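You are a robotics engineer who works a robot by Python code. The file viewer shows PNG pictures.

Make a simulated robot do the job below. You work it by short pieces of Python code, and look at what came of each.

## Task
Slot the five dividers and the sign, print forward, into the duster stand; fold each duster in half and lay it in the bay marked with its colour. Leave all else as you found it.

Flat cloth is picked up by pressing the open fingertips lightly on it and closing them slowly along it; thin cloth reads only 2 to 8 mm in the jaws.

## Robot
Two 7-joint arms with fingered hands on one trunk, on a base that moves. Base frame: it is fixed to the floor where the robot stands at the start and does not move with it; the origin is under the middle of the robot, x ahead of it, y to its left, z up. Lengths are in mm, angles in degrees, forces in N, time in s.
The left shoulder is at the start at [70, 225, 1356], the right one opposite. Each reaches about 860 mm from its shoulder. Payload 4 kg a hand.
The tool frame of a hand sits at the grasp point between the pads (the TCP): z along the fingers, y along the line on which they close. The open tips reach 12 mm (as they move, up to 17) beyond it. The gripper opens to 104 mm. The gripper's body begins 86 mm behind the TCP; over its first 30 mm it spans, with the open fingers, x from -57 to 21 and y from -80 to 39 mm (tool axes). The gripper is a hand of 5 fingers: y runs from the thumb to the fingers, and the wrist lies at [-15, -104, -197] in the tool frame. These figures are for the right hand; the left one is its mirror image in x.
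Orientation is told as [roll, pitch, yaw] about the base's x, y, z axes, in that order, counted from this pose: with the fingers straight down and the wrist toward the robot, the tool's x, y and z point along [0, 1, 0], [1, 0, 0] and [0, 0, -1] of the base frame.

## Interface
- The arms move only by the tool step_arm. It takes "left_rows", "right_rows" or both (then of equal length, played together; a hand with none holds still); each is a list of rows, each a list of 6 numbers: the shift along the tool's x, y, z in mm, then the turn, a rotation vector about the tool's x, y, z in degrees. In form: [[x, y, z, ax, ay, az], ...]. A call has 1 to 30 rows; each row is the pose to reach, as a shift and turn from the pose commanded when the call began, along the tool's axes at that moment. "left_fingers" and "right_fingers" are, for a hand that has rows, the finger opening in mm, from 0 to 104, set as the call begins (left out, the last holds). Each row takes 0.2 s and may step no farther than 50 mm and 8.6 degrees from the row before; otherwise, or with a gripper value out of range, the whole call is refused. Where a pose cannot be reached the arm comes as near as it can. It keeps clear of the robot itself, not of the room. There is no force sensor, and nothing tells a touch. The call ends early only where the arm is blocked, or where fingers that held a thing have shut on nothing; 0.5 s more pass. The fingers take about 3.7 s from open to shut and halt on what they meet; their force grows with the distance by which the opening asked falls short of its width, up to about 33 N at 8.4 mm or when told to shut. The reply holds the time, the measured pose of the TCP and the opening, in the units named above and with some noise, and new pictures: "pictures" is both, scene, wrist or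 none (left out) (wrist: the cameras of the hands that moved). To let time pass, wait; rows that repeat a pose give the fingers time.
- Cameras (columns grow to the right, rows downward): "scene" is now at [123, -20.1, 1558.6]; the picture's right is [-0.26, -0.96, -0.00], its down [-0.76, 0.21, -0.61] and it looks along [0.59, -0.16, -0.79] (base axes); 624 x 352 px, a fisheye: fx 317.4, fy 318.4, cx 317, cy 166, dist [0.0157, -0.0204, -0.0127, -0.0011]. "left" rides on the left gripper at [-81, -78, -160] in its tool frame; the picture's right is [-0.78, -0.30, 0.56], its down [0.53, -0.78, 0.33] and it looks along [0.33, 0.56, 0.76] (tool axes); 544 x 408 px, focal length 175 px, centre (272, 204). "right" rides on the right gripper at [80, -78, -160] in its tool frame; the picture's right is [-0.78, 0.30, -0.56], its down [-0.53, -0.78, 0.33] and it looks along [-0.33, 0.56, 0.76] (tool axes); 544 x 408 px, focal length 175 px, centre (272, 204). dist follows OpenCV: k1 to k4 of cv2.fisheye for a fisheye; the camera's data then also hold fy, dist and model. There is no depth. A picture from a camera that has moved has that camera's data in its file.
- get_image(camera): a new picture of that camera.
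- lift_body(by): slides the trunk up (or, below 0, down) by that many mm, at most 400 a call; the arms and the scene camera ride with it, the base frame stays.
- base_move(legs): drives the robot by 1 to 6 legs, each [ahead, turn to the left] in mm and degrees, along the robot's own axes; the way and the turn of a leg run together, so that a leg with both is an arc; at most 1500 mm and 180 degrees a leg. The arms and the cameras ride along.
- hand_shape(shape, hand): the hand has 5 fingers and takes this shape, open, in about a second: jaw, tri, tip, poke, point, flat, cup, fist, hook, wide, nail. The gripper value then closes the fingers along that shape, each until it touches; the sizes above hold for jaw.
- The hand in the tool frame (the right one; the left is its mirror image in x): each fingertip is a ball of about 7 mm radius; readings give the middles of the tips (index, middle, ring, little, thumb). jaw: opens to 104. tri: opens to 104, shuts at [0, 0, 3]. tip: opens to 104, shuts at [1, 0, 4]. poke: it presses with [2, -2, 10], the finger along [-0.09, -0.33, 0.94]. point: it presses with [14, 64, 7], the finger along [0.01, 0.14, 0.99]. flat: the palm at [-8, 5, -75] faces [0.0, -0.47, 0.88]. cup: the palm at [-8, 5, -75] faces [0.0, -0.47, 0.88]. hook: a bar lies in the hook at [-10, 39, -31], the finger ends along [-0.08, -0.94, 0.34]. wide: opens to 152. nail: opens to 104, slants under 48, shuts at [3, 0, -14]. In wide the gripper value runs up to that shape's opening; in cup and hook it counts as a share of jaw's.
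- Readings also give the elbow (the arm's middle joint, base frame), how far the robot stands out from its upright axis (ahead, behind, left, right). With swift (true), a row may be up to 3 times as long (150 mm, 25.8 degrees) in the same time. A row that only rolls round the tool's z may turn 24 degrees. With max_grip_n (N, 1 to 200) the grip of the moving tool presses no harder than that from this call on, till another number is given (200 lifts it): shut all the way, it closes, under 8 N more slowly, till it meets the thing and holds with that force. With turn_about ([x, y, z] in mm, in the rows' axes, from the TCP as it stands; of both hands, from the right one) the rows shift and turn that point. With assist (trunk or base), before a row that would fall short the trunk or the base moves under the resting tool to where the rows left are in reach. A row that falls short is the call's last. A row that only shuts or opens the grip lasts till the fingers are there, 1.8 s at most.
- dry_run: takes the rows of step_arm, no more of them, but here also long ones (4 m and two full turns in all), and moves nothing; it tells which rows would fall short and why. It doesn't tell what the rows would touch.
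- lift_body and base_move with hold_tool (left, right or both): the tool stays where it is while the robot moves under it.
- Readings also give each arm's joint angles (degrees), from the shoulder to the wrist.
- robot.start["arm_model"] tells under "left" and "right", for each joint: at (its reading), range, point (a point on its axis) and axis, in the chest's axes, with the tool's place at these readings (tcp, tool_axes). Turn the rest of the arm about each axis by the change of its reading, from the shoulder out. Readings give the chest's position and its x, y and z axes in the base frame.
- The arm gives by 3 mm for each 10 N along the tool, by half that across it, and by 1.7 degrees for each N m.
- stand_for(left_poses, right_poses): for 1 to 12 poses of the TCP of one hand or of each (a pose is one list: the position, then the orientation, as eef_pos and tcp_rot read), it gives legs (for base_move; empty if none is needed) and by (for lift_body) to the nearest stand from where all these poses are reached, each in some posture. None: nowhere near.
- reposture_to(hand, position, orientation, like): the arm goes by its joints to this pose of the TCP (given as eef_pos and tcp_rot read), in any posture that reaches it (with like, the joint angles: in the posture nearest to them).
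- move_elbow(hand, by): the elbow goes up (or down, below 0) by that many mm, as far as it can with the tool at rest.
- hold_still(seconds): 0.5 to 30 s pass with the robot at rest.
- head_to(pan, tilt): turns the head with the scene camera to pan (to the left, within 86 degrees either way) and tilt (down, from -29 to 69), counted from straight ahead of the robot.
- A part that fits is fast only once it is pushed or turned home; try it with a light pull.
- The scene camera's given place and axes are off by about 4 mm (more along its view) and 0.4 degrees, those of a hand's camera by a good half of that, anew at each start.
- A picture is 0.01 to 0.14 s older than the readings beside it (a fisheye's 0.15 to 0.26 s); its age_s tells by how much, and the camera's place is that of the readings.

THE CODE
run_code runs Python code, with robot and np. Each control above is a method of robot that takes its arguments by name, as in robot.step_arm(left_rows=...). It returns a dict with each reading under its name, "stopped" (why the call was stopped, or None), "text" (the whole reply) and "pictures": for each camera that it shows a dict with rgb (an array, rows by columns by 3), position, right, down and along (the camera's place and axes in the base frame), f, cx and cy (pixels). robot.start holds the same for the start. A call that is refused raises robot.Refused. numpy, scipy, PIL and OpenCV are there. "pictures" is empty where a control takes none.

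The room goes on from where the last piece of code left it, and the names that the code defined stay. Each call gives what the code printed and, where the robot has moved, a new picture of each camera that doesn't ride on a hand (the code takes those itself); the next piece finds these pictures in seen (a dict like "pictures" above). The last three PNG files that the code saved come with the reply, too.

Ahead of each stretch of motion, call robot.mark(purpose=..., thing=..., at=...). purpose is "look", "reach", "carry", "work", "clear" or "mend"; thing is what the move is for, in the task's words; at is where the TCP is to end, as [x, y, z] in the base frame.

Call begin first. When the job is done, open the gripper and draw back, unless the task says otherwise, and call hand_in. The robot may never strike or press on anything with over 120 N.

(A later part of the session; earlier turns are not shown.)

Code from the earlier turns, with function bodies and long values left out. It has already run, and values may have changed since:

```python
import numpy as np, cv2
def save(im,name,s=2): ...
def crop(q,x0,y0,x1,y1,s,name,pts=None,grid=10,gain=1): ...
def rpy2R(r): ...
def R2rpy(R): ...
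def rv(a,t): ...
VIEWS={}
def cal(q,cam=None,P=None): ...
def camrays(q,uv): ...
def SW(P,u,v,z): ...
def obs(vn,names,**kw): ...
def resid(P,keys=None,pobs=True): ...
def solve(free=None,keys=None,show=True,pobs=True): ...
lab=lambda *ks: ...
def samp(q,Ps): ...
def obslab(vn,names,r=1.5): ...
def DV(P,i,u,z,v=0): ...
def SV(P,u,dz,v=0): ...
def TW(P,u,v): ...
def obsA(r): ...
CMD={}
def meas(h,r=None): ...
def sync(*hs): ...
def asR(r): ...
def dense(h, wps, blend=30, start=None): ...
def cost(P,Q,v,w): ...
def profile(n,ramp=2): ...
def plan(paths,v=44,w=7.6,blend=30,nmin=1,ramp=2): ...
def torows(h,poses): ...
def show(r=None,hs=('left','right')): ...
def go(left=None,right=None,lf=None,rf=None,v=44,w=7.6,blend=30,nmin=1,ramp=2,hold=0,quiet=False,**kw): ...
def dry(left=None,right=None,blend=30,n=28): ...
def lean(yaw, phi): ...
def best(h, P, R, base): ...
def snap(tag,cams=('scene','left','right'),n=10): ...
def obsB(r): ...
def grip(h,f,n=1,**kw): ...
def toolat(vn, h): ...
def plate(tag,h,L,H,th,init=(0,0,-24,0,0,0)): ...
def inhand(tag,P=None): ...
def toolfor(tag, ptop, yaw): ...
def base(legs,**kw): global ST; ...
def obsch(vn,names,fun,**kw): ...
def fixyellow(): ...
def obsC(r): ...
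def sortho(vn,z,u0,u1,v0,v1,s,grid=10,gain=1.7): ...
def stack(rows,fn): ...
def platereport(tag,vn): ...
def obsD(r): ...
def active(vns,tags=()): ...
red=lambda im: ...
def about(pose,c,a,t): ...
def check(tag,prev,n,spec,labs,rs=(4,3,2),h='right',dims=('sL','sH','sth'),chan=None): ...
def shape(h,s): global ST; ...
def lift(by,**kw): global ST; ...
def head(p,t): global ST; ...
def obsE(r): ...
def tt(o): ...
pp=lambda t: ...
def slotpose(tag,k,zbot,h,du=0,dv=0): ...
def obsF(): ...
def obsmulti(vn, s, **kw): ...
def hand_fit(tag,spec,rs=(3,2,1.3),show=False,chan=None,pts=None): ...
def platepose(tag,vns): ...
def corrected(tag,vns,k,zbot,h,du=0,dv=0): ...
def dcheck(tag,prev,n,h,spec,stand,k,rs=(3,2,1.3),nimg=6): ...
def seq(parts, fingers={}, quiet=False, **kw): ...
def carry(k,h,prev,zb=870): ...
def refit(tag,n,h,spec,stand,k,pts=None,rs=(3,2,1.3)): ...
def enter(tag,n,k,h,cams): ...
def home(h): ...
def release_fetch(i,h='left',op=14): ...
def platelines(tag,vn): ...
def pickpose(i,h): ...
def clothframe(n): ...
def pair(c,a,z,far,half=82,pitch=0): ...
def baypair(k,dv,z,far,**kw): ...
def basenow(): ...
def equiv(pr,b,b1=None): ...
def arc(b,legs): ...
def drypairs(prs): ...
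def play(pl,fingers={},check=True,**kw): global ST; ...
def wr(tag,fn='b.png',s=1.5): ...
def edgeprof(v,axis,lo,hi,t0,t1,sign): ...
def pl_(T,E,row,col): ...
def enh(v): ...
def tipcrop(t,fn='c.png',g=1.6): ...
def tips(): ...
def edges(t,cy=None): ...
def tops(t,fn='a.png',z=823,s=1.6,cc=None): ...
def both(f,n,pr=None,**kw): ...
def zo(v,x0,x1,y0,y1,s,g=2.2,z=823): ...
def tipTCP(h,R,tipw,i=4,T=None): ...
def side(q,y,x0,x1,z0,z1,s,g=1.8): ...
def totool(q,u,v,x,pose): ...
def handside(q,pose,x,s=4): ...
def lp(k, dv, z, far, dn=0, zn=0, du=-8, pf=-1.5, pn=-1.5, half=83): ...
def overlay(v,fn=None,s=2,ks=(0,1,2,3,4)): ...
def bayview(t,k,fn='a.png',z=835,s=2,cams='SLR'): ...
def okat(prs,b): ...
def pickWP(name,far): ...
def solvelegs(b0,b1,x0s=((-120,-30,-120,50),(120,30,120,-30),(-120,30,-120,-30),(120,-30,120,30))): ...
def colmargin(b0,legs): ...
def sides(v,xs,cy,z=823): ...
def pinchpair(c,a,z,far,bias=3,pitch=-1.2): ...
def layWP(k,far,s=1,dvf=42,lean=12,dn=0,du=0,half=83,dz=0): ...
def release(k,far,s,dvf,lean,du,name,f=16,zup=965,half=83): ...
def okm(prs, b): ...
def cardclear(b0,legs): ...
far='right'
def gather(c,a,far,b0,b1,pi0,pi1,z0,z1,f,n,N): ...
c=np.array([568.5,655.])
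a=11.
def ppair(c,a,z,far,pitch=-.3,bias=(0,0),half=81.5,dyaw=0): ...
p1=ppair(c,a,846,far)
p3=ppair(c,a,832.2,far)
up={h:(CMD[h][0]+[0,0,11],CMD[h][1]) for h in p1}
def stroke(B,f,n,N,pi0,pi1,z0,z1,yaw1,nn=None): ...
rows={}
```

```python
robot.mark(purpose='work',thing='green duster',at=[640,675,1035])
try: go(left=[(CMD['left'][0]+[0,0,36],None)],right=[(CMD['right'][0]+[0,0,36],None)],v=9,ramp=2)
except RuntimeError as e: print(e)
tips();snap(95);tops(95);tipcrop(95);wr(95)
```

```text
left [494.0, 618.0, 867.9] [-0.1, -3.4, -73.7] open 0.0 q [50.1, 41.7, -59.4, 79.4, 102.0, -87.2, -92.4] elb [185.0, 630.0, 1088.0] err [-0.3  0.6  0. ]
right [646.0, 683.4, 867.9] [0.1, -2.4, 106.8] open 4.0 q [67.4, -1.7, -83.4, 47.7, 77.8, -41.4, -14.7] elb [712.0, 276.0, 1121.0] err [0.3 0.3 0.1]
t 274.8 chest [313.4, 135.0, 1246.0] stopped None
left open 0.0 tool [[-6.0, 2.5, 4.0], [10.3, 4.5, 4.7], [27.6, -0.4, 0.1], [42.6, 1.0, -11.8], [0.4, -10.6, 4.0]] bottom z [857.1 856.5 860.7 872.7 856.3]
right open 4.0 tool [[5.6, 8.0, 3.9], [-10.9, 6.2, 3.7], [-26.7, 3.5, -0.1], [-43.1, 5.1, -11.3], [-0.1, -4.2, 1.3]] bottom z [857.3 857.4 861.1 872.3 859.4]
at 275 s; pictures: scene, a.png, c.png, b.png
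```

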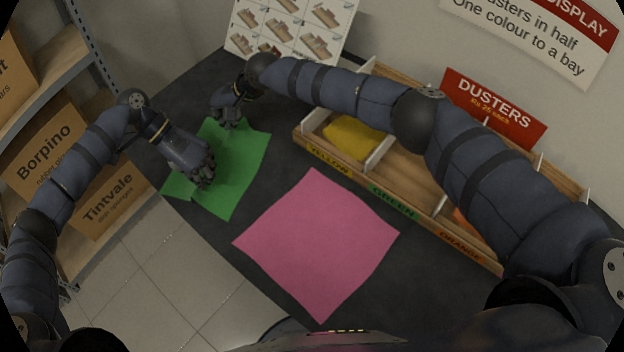

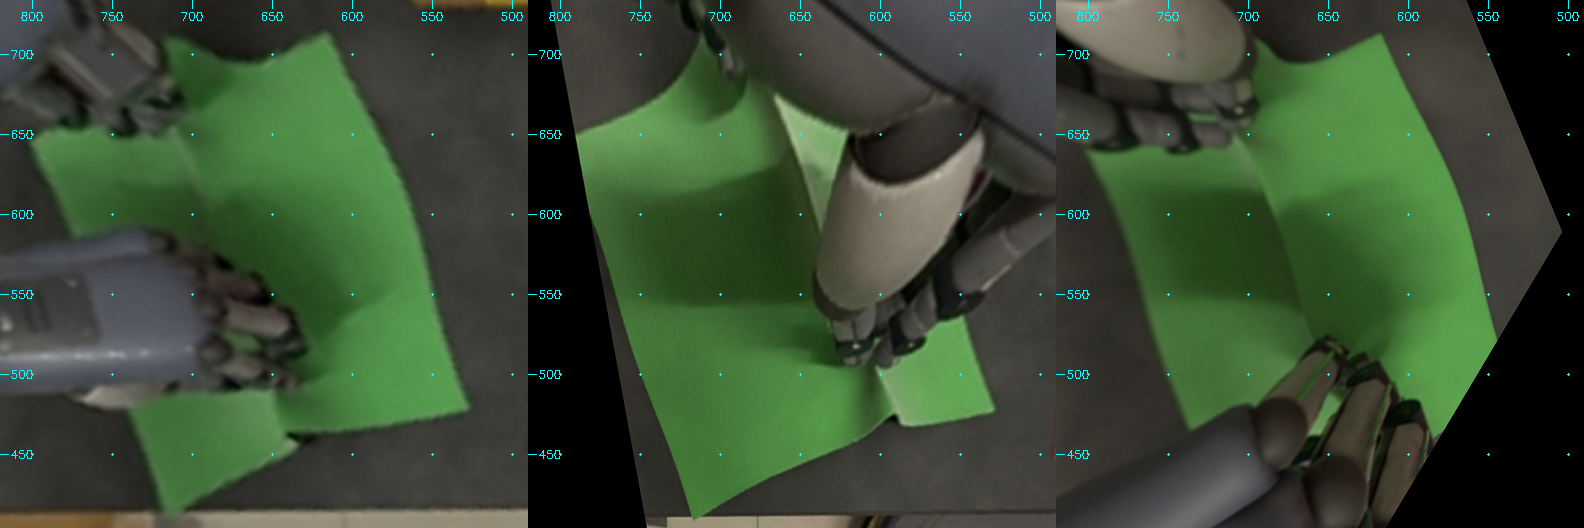

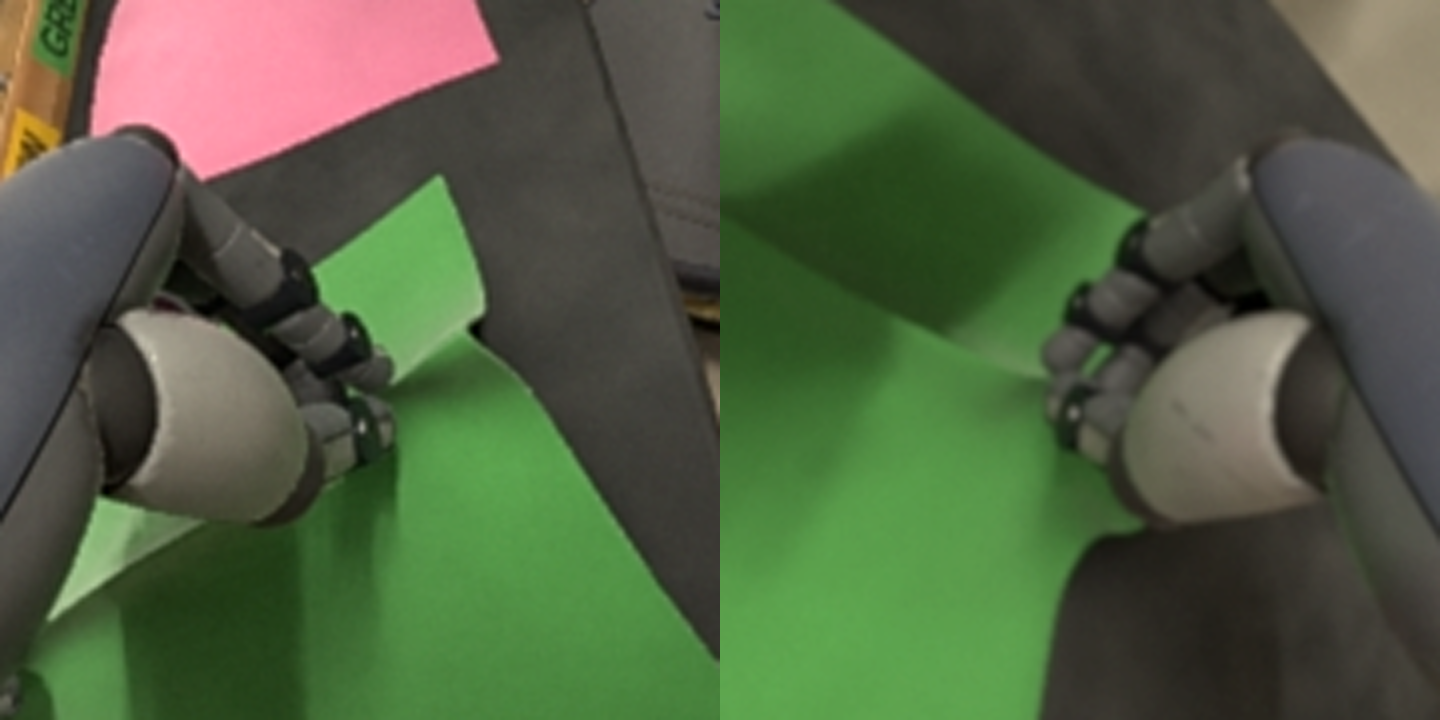

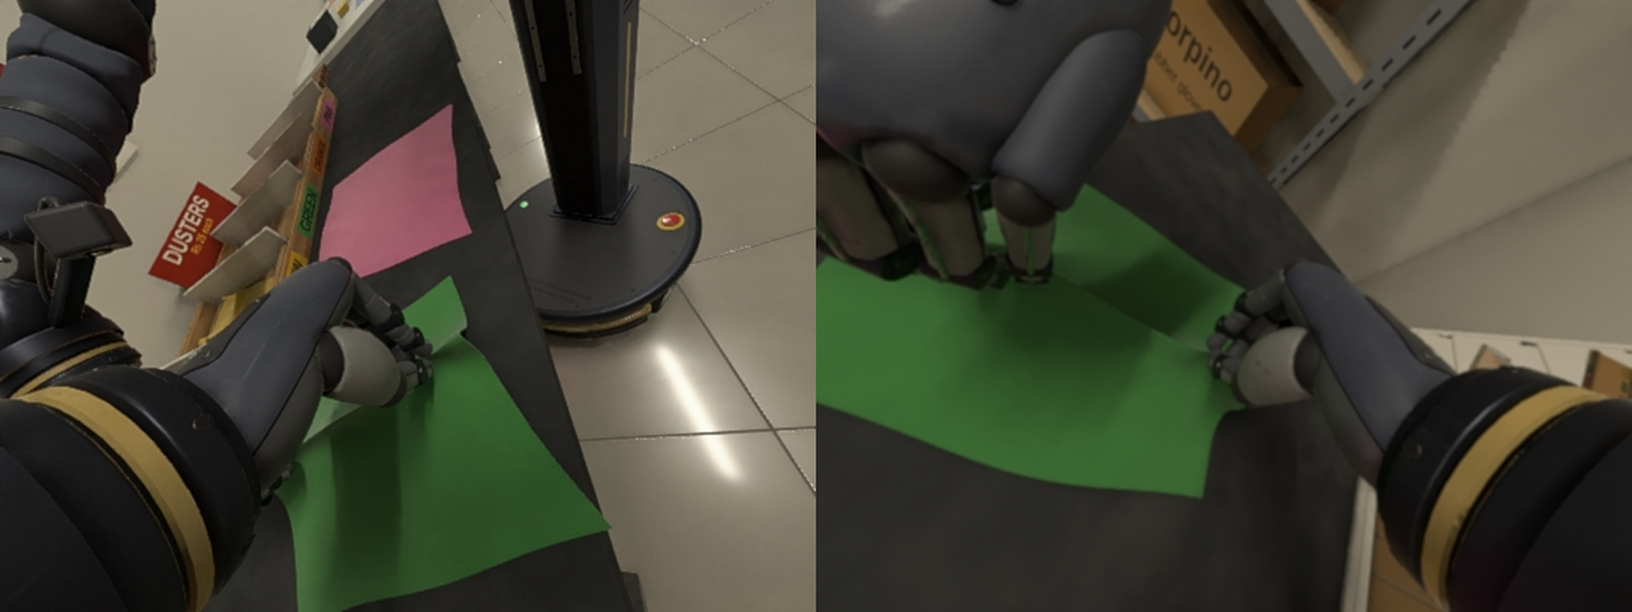

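```python
HALF=np.linalg.norm(CMD['left'][0]-CMD['right'][0])/2;print(HALF);HALF=82.7
W=layWP(2,'right',s=-1,half=HALF,du=-2)
legs=[[116,-22]];B2=arc(basenow(),legs);print(np.round(B2),colmargin(basenow(),legs),okat(W,B2),okat(layWP(2,'right',s=1),B2))
e=equiv(W[0],B2);print({h:(e[h][0].round(0),R2rpy(e[h][1]).round(0)) for h in e})
up=pair([572,645],23,1030,far,half=HALF,pitch=-1.5)
up={h:(up[h][0],rv([0,0,1],-3)@up[h][1]) for h in up}
go(left=[up['left'],e['left']],right=[up['right'],e['right']],v=24,w=5,ramp=2,blend=70)
tips();snap(96,n=2);wr(96);save(VIEWS['S96']['rgb'],'a.png',2)
```

```text
82.5186112208784
[ 407.  203.   25. 1246.] 20 True True
{'left': (array([ 619.,  472., 1055.]), array([ -0.,  -1., -67.])), 'right': (array([ 772.,  535., 1055.]), array([ -0.,  -1., 113.]))}
STOPPED clock: 277.0
left_eef_pos: [509.3, 597.5, 1016.6]
left_tcp_rot: [-0.2, -1.7, -70.2]
left_opening: 0.0
left_shape: jaw
left_fingertips: [[-6.0, 2.5, 4.0], [10.3, 4.5, 4.7], [27.6, -0.4, 0.1], [42.6, 1.0, -11.8], [0.4, -10.6, 4.0]]
left_joint angles: [62.0, 44.5, -55.5, 93.0, 108.3, -93.5, -71.0]
left_elbow: [188.0, 652.0, 1140.0]
right_eef_pos: [661.7, 662.0, 1016.6]
right_tcp_rot: [-0.2, -1.7, 109.9]
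right_opening: 0.0
right_shape: jaw
right_fingertips: [[5.9, 4.0, 3.9], [-10.8, 2.7, 4.1], [-26.7, 3.5, -0.1], [-43.1, 5.1, -11.3], [-0.1, -5.4, 2.1]]
right_joint angles: [80.3, 6.7, -79.5, 63.9, 82.2, -55.7, -8.5]
right_elbow: [762.0, 258.0, 1194.0]
left joints allow a turn about the tool's z of: [120.0, -210.0]
right joints allow a turn about the tool's z of: [110.0, -40.0]
trunk travel left (down, up): [-741.0, 199.0]
robot x, y, heading: [310.9, 131.8, 47.1]
stands out: [690.0, 270.0, 520.0, 320.0]
chest position: [314.2, 133.7, 1245.7]
chest axes: [[0.6818, 0.7316, 0.0001], [-0.7316, 0.6818, 0.0012], [0.0008, -0.0009, 1.0]]
head pan, tilt: [-8.0, 57.1]
stopped in row 8 (right hand): the held thing left the tool; the commanded pose is now the measured one
Traceback (most recent call last):
  File "code151", line 7, in <module>
    go(left=[up['left'],e['left']],right=[up['right'],e['right']],v=24,w=5,ramp=2,blend=70)
    ~~^^^^^^^^^^^^^^^^^^^^^^^^^^^^^^^^^^^^^^^^^^^^^^^^^^^^^^^^^^^^^^^^^^^^^^^^^^^^^^^^^^^^^
  File "code13", line 67, in go
    ok=play(pl,{h:f for h,f in(('left',lf),('right',rf)) if f is not None},**kw)
  File "code80", line 16, in play
    print('STOPPED',r['text']);sync(*pl);raise RuntimeError('stopped')
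                                         ^^^^^^^^^^^^^^^^^^^^^^^^^^^^^
RuntimeError: stopped
at 277 s; pictures: scene
```

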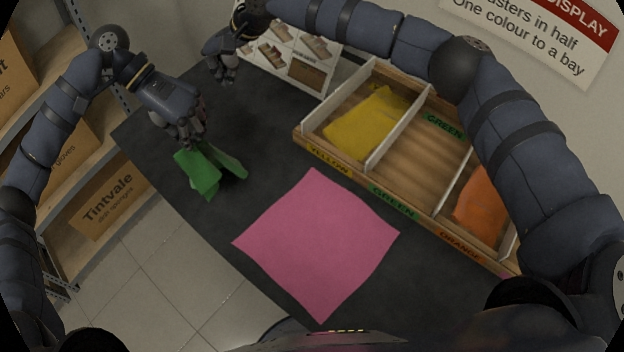

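```python
snap(96,n=4);wr(96);crop(VIEWS['S96'],130,70,290,230,6,'a.png',gain=1.6);tops(96,'c.png',cc=[540,620])
```

```text
at 280 s; pictures: b.png, a.png, c.png
```

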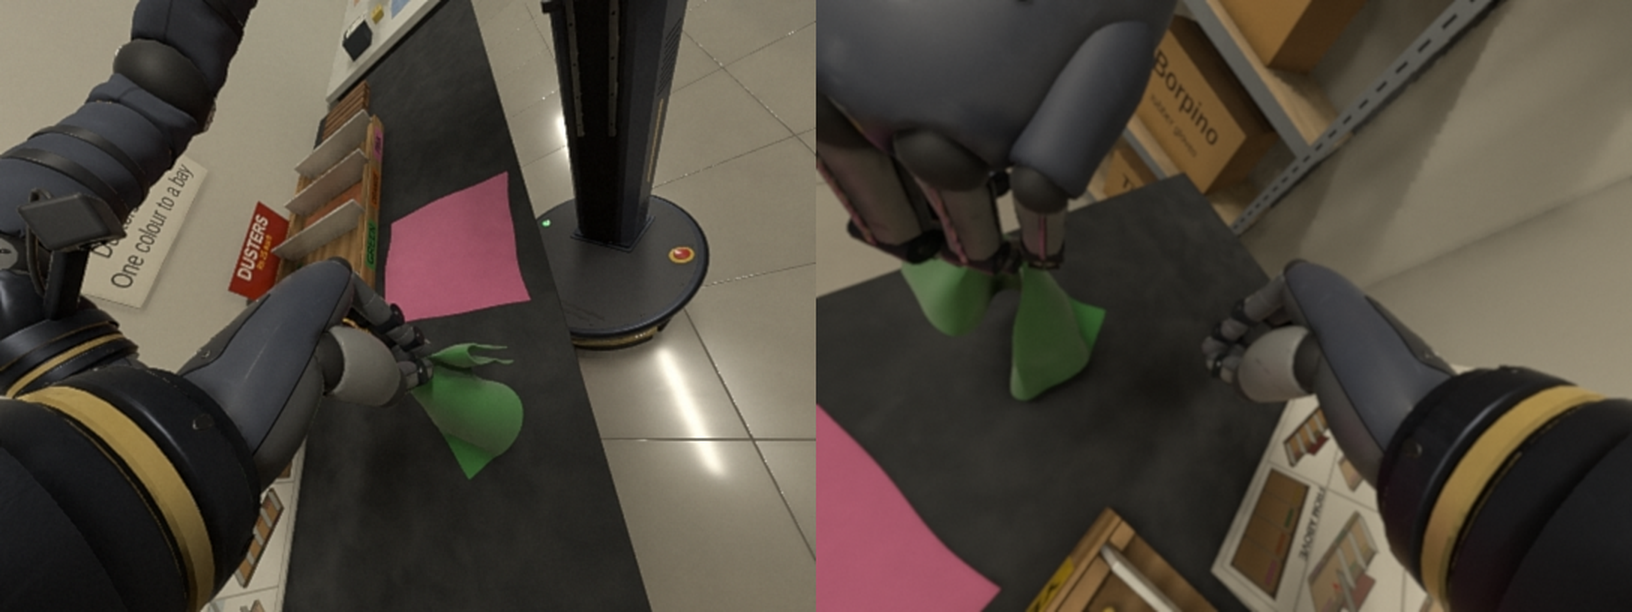

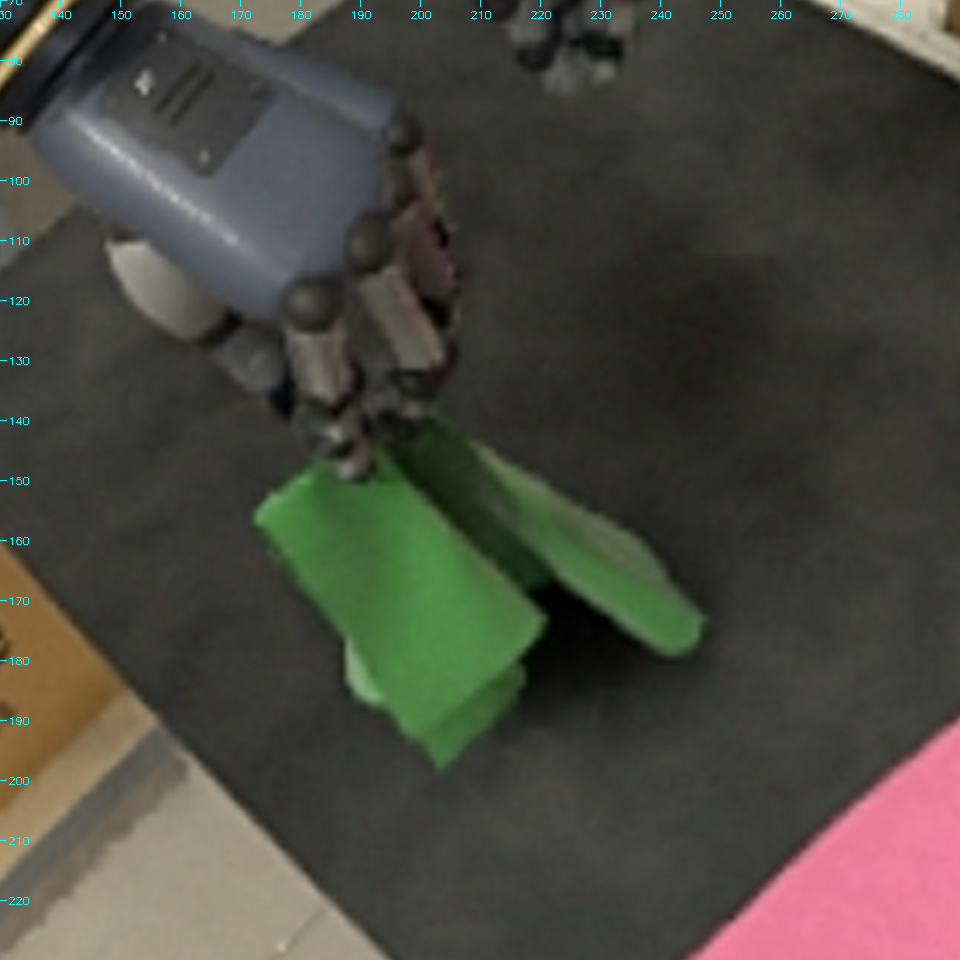

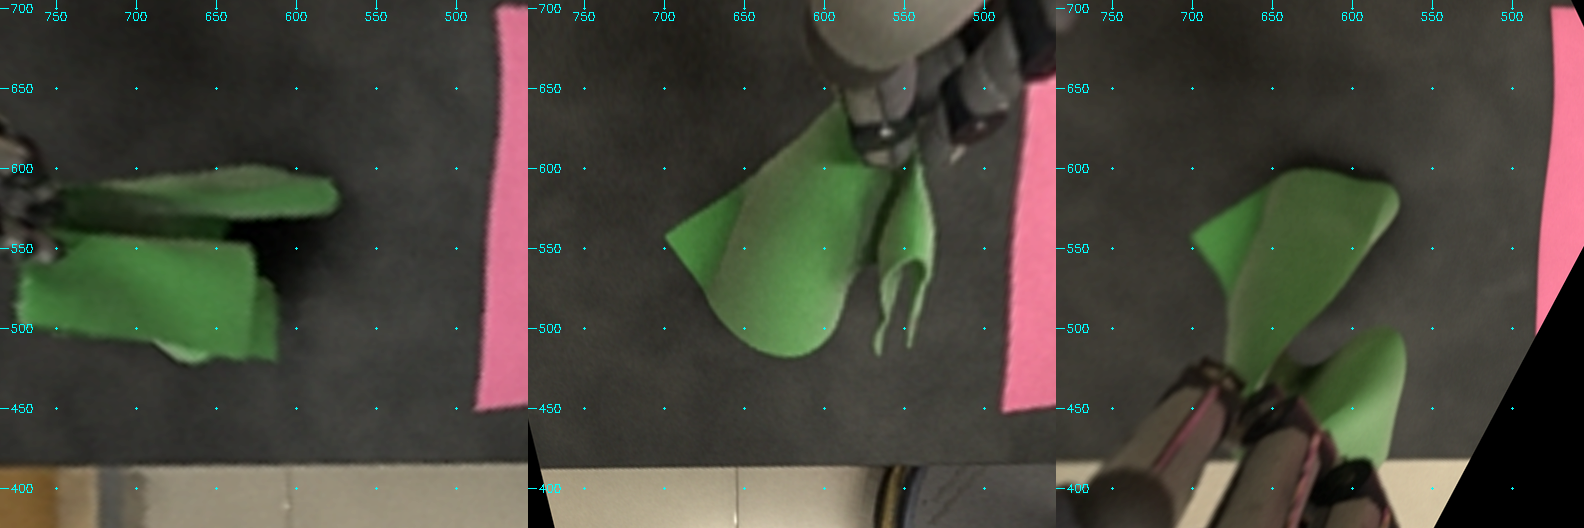

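```python
robot.mark(purpose='mend',thing='green duster',at=[590,580,840])
Rl=rpy2R((0,0,-88))@rv([1,0,0],-1.5);Rr=rpy2R((0,0,90))@rv([1,0,0],-1.5)
go(left=[([470,594,1000],None),([418,588,952],Rl)],right=[([640,600,975],Rr)],rf=50,v=14,w=4,ramp=2)
tips();snap(97,n=4);wr(97);crop(VIEWS['S97'],130,100,310,260,6,'a.png',gain=1.6);tops(97,'c.png',cc=[520,620])
```

```text
left [418.1, 589.1, 952.2] [0.2, -1.5, -87.8] open 0.0 q [51.8, 54.0, -56.2, 100.8, 107.9, -97.3, -91.2] elb [124.0, 639.0, 1126.0] err [0.1 1.1 0.2]
right [639.2, 601.2, 974.9] [-0.2, -1.4, 90.0] open 49.8 q [77.4, 16.0, -86.8, 89.6, 55.8, -57.3, 36.9] elb [793.0, 214.0, 1175.9] err [-0.8  1.2 -0.1]
t 283.4 chest [313.4, 134.9, 1245.6] stopped None
left open 0.0 tool [[-6.0, 2.5, 4.0], [10.3, 4.5, 4.7], [27.6, -0.4, 0.1], [42.6, 1.0, -11.8], [0.4, -10.6, 4.0]] bottom z [941.2 940.7 945.2 957.2 940.9]
right open 49.8 tool [[6.5, 31.9, 3.5], [-10.9, 32.5, 4.8], [-26.6, 32.2, 0.3], [-43.4, 34.2, -12.2], [0.1, -33.0, 3.6]] bottom z [965.2 963.9 968.5 981.1 963.5]
at 284 s; pictures: scene, b.png, a.png, c.png
```

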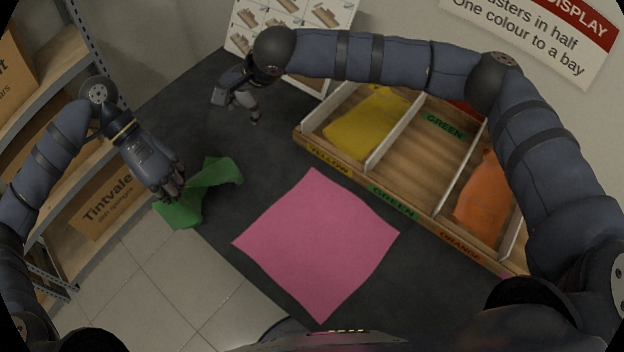

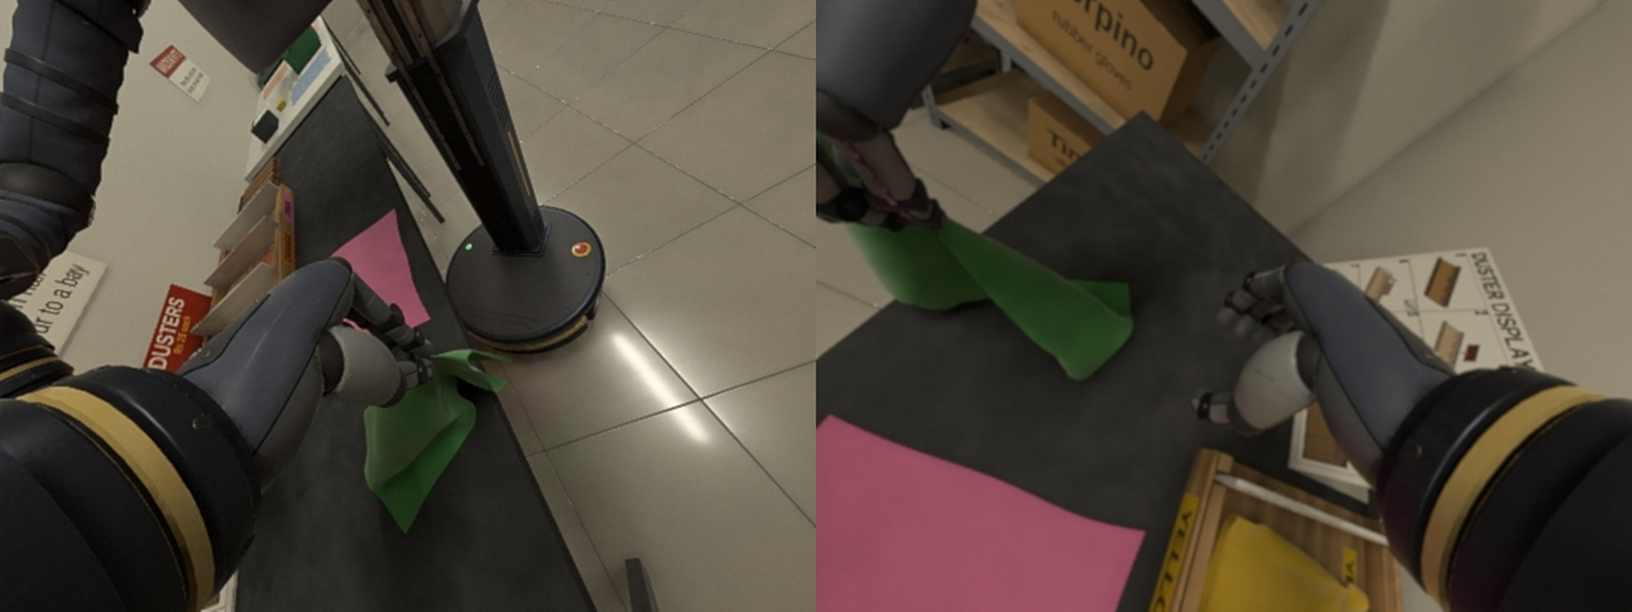

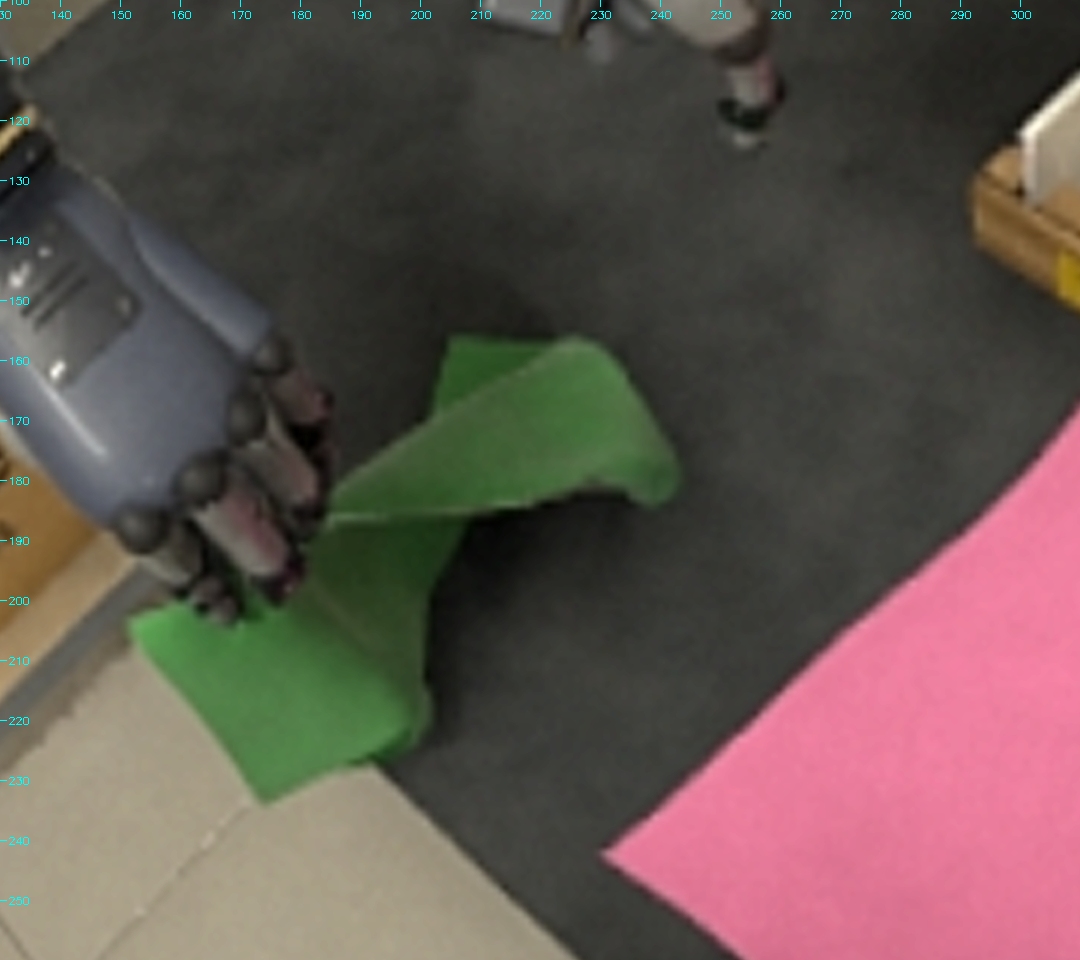

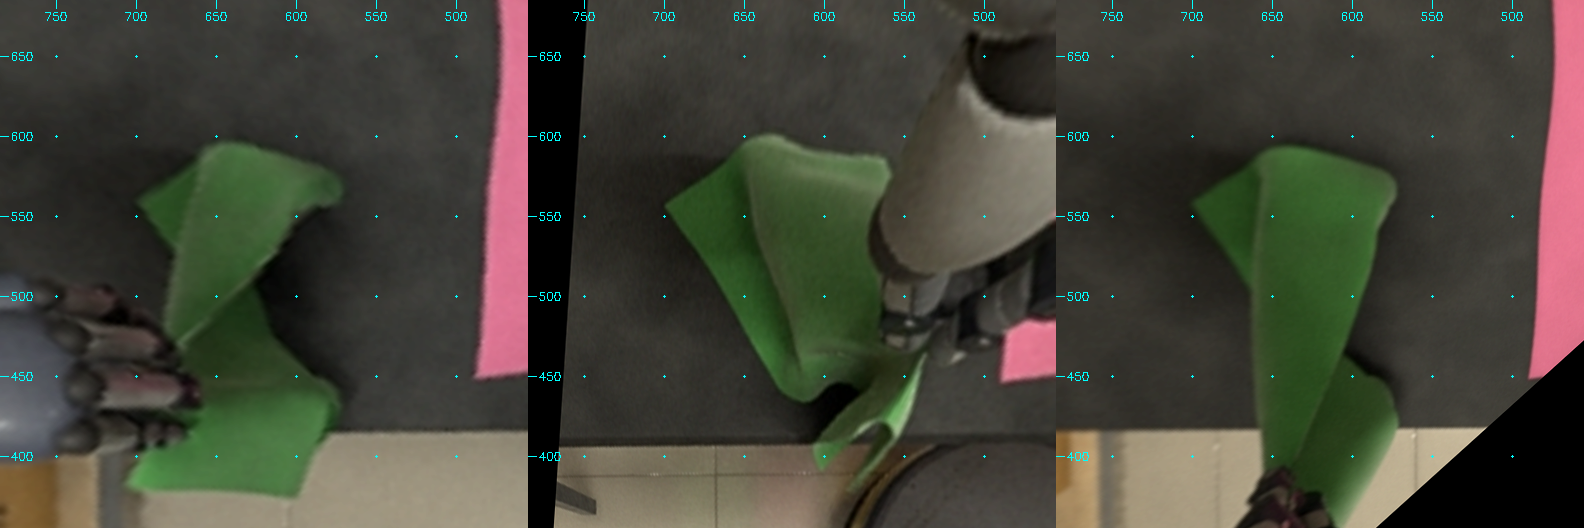

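```python
snap(98)
show();tips()
save(VIEWS['S98']['rgb'],'a.png',2.4);wr(98)
tops(98,'c.png',cc=(540,600))
```

```text
left [418.1, 589.1, 952.2] [0.2, -1.5, -87.8] open 0.0 q [51.8, 54.0, -56.2, 100.8, 107.9, -97.3, -91.2] elb [124.0, 639.0, 1126.0] err [0.1 1.1 0.2]
right [639.2, 601.2, 974.9] [-0.2, -1.4, 90.0] open 49.8 q [77.4, 16.0, -86.8, 89.6, 55.8, -57.3, 36.9] elb [793.0, 214.0, 1175.9] err [-0.8  1.2 -0.1]
t 283.4 chest [313.4, 134.9, 1245.6] stopped None
left open 0.0 tool [[-6.0, 2.5, 4.0], [10.3, 4.5, 4.7], [27.6, -0.4, 0.1], [42.6, 1.0, -11.8], [0.4, -10.6, 4.0]] bottom z [941.2 940.7 945.2 957.2 940.9]
right open 49.8 tool [[6.5, 31.9, 3.5], [-10.9, 32.5, 4.8], [-26.6, 32.2, 0.3], [-43.4, 34.2, -12.2], [0.1, -33.0, 3.6]] bottom z [965.2 963.9 968.5 981.1 963.5]
at 285 s; pictures: a.png, b.png, c.png
```

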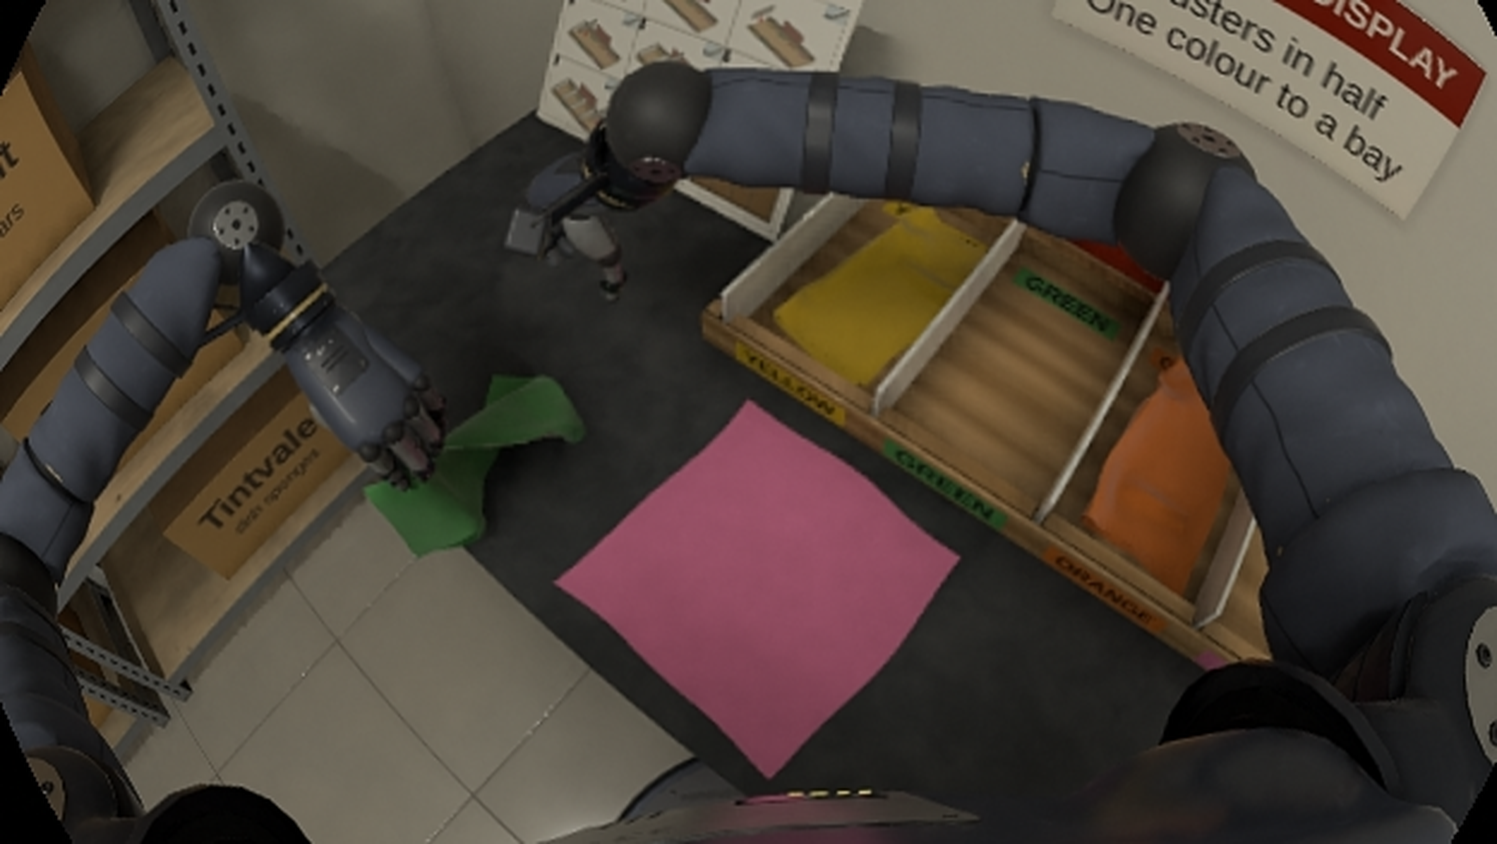

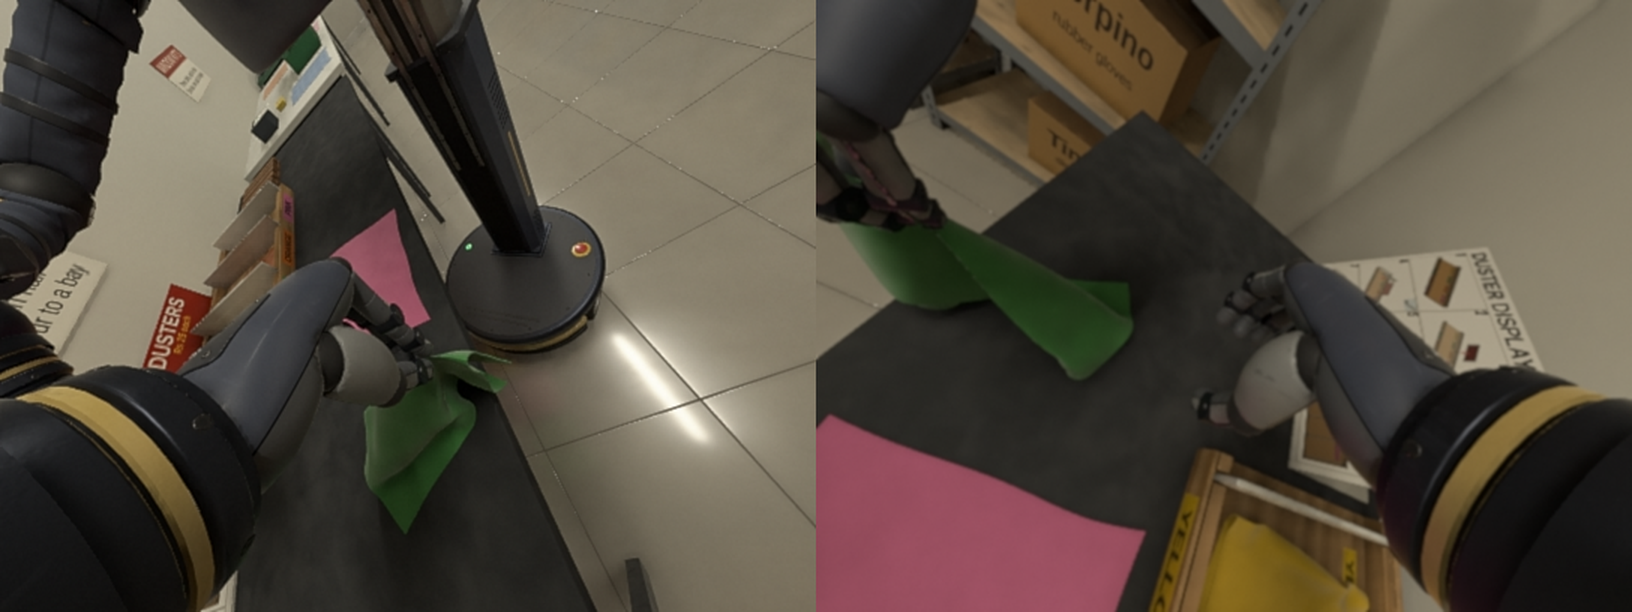

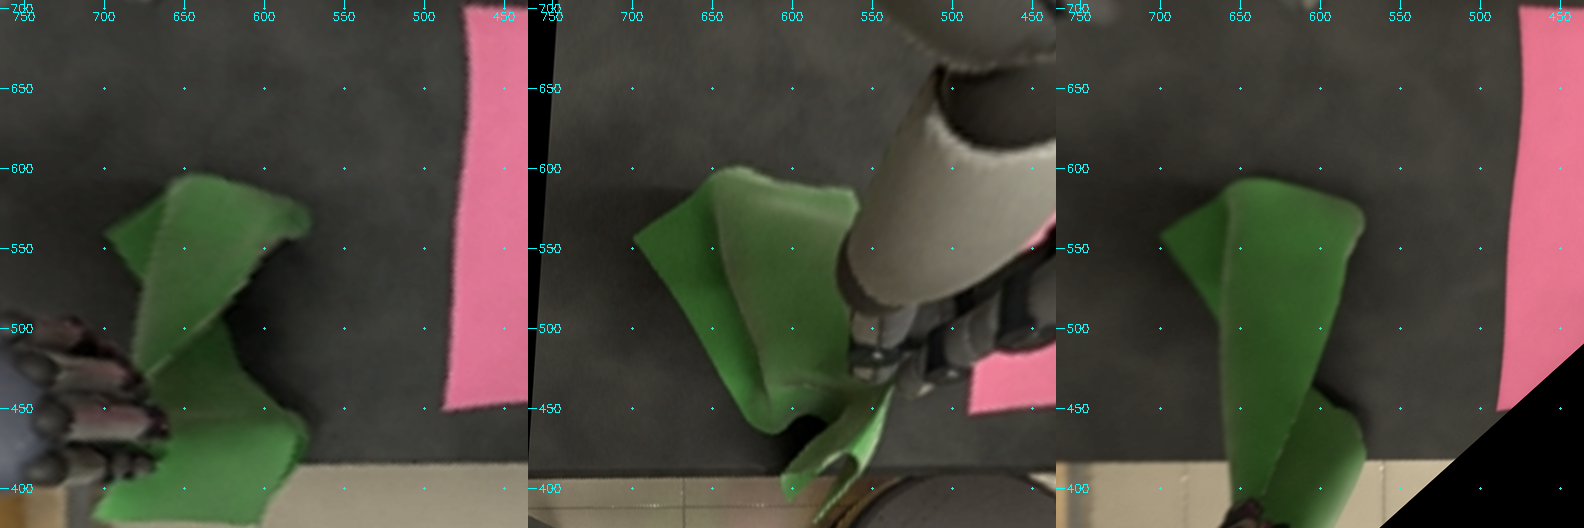

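```python
crop(VIEWS['S98'],140,140,260,245,10,'a.png',gain=2.0)
crop(VIEWS['L98'],225,215,350,365,7,'b.png',gain=1.8)
crop(VIEWS['R98'],0,110,230,265,6,'c.png',gain=2.2)
for v in 'SLR':
    q=cal(VIEWS[v+'98']);print(v,q['position'].round(0))
```

```text
S [ 402.  214. 1443.]
L [ 336.  667. 1109.]
R [ 557.  520. 1134.]
at 285 s; pictures: a.png, b.png, c.png
```

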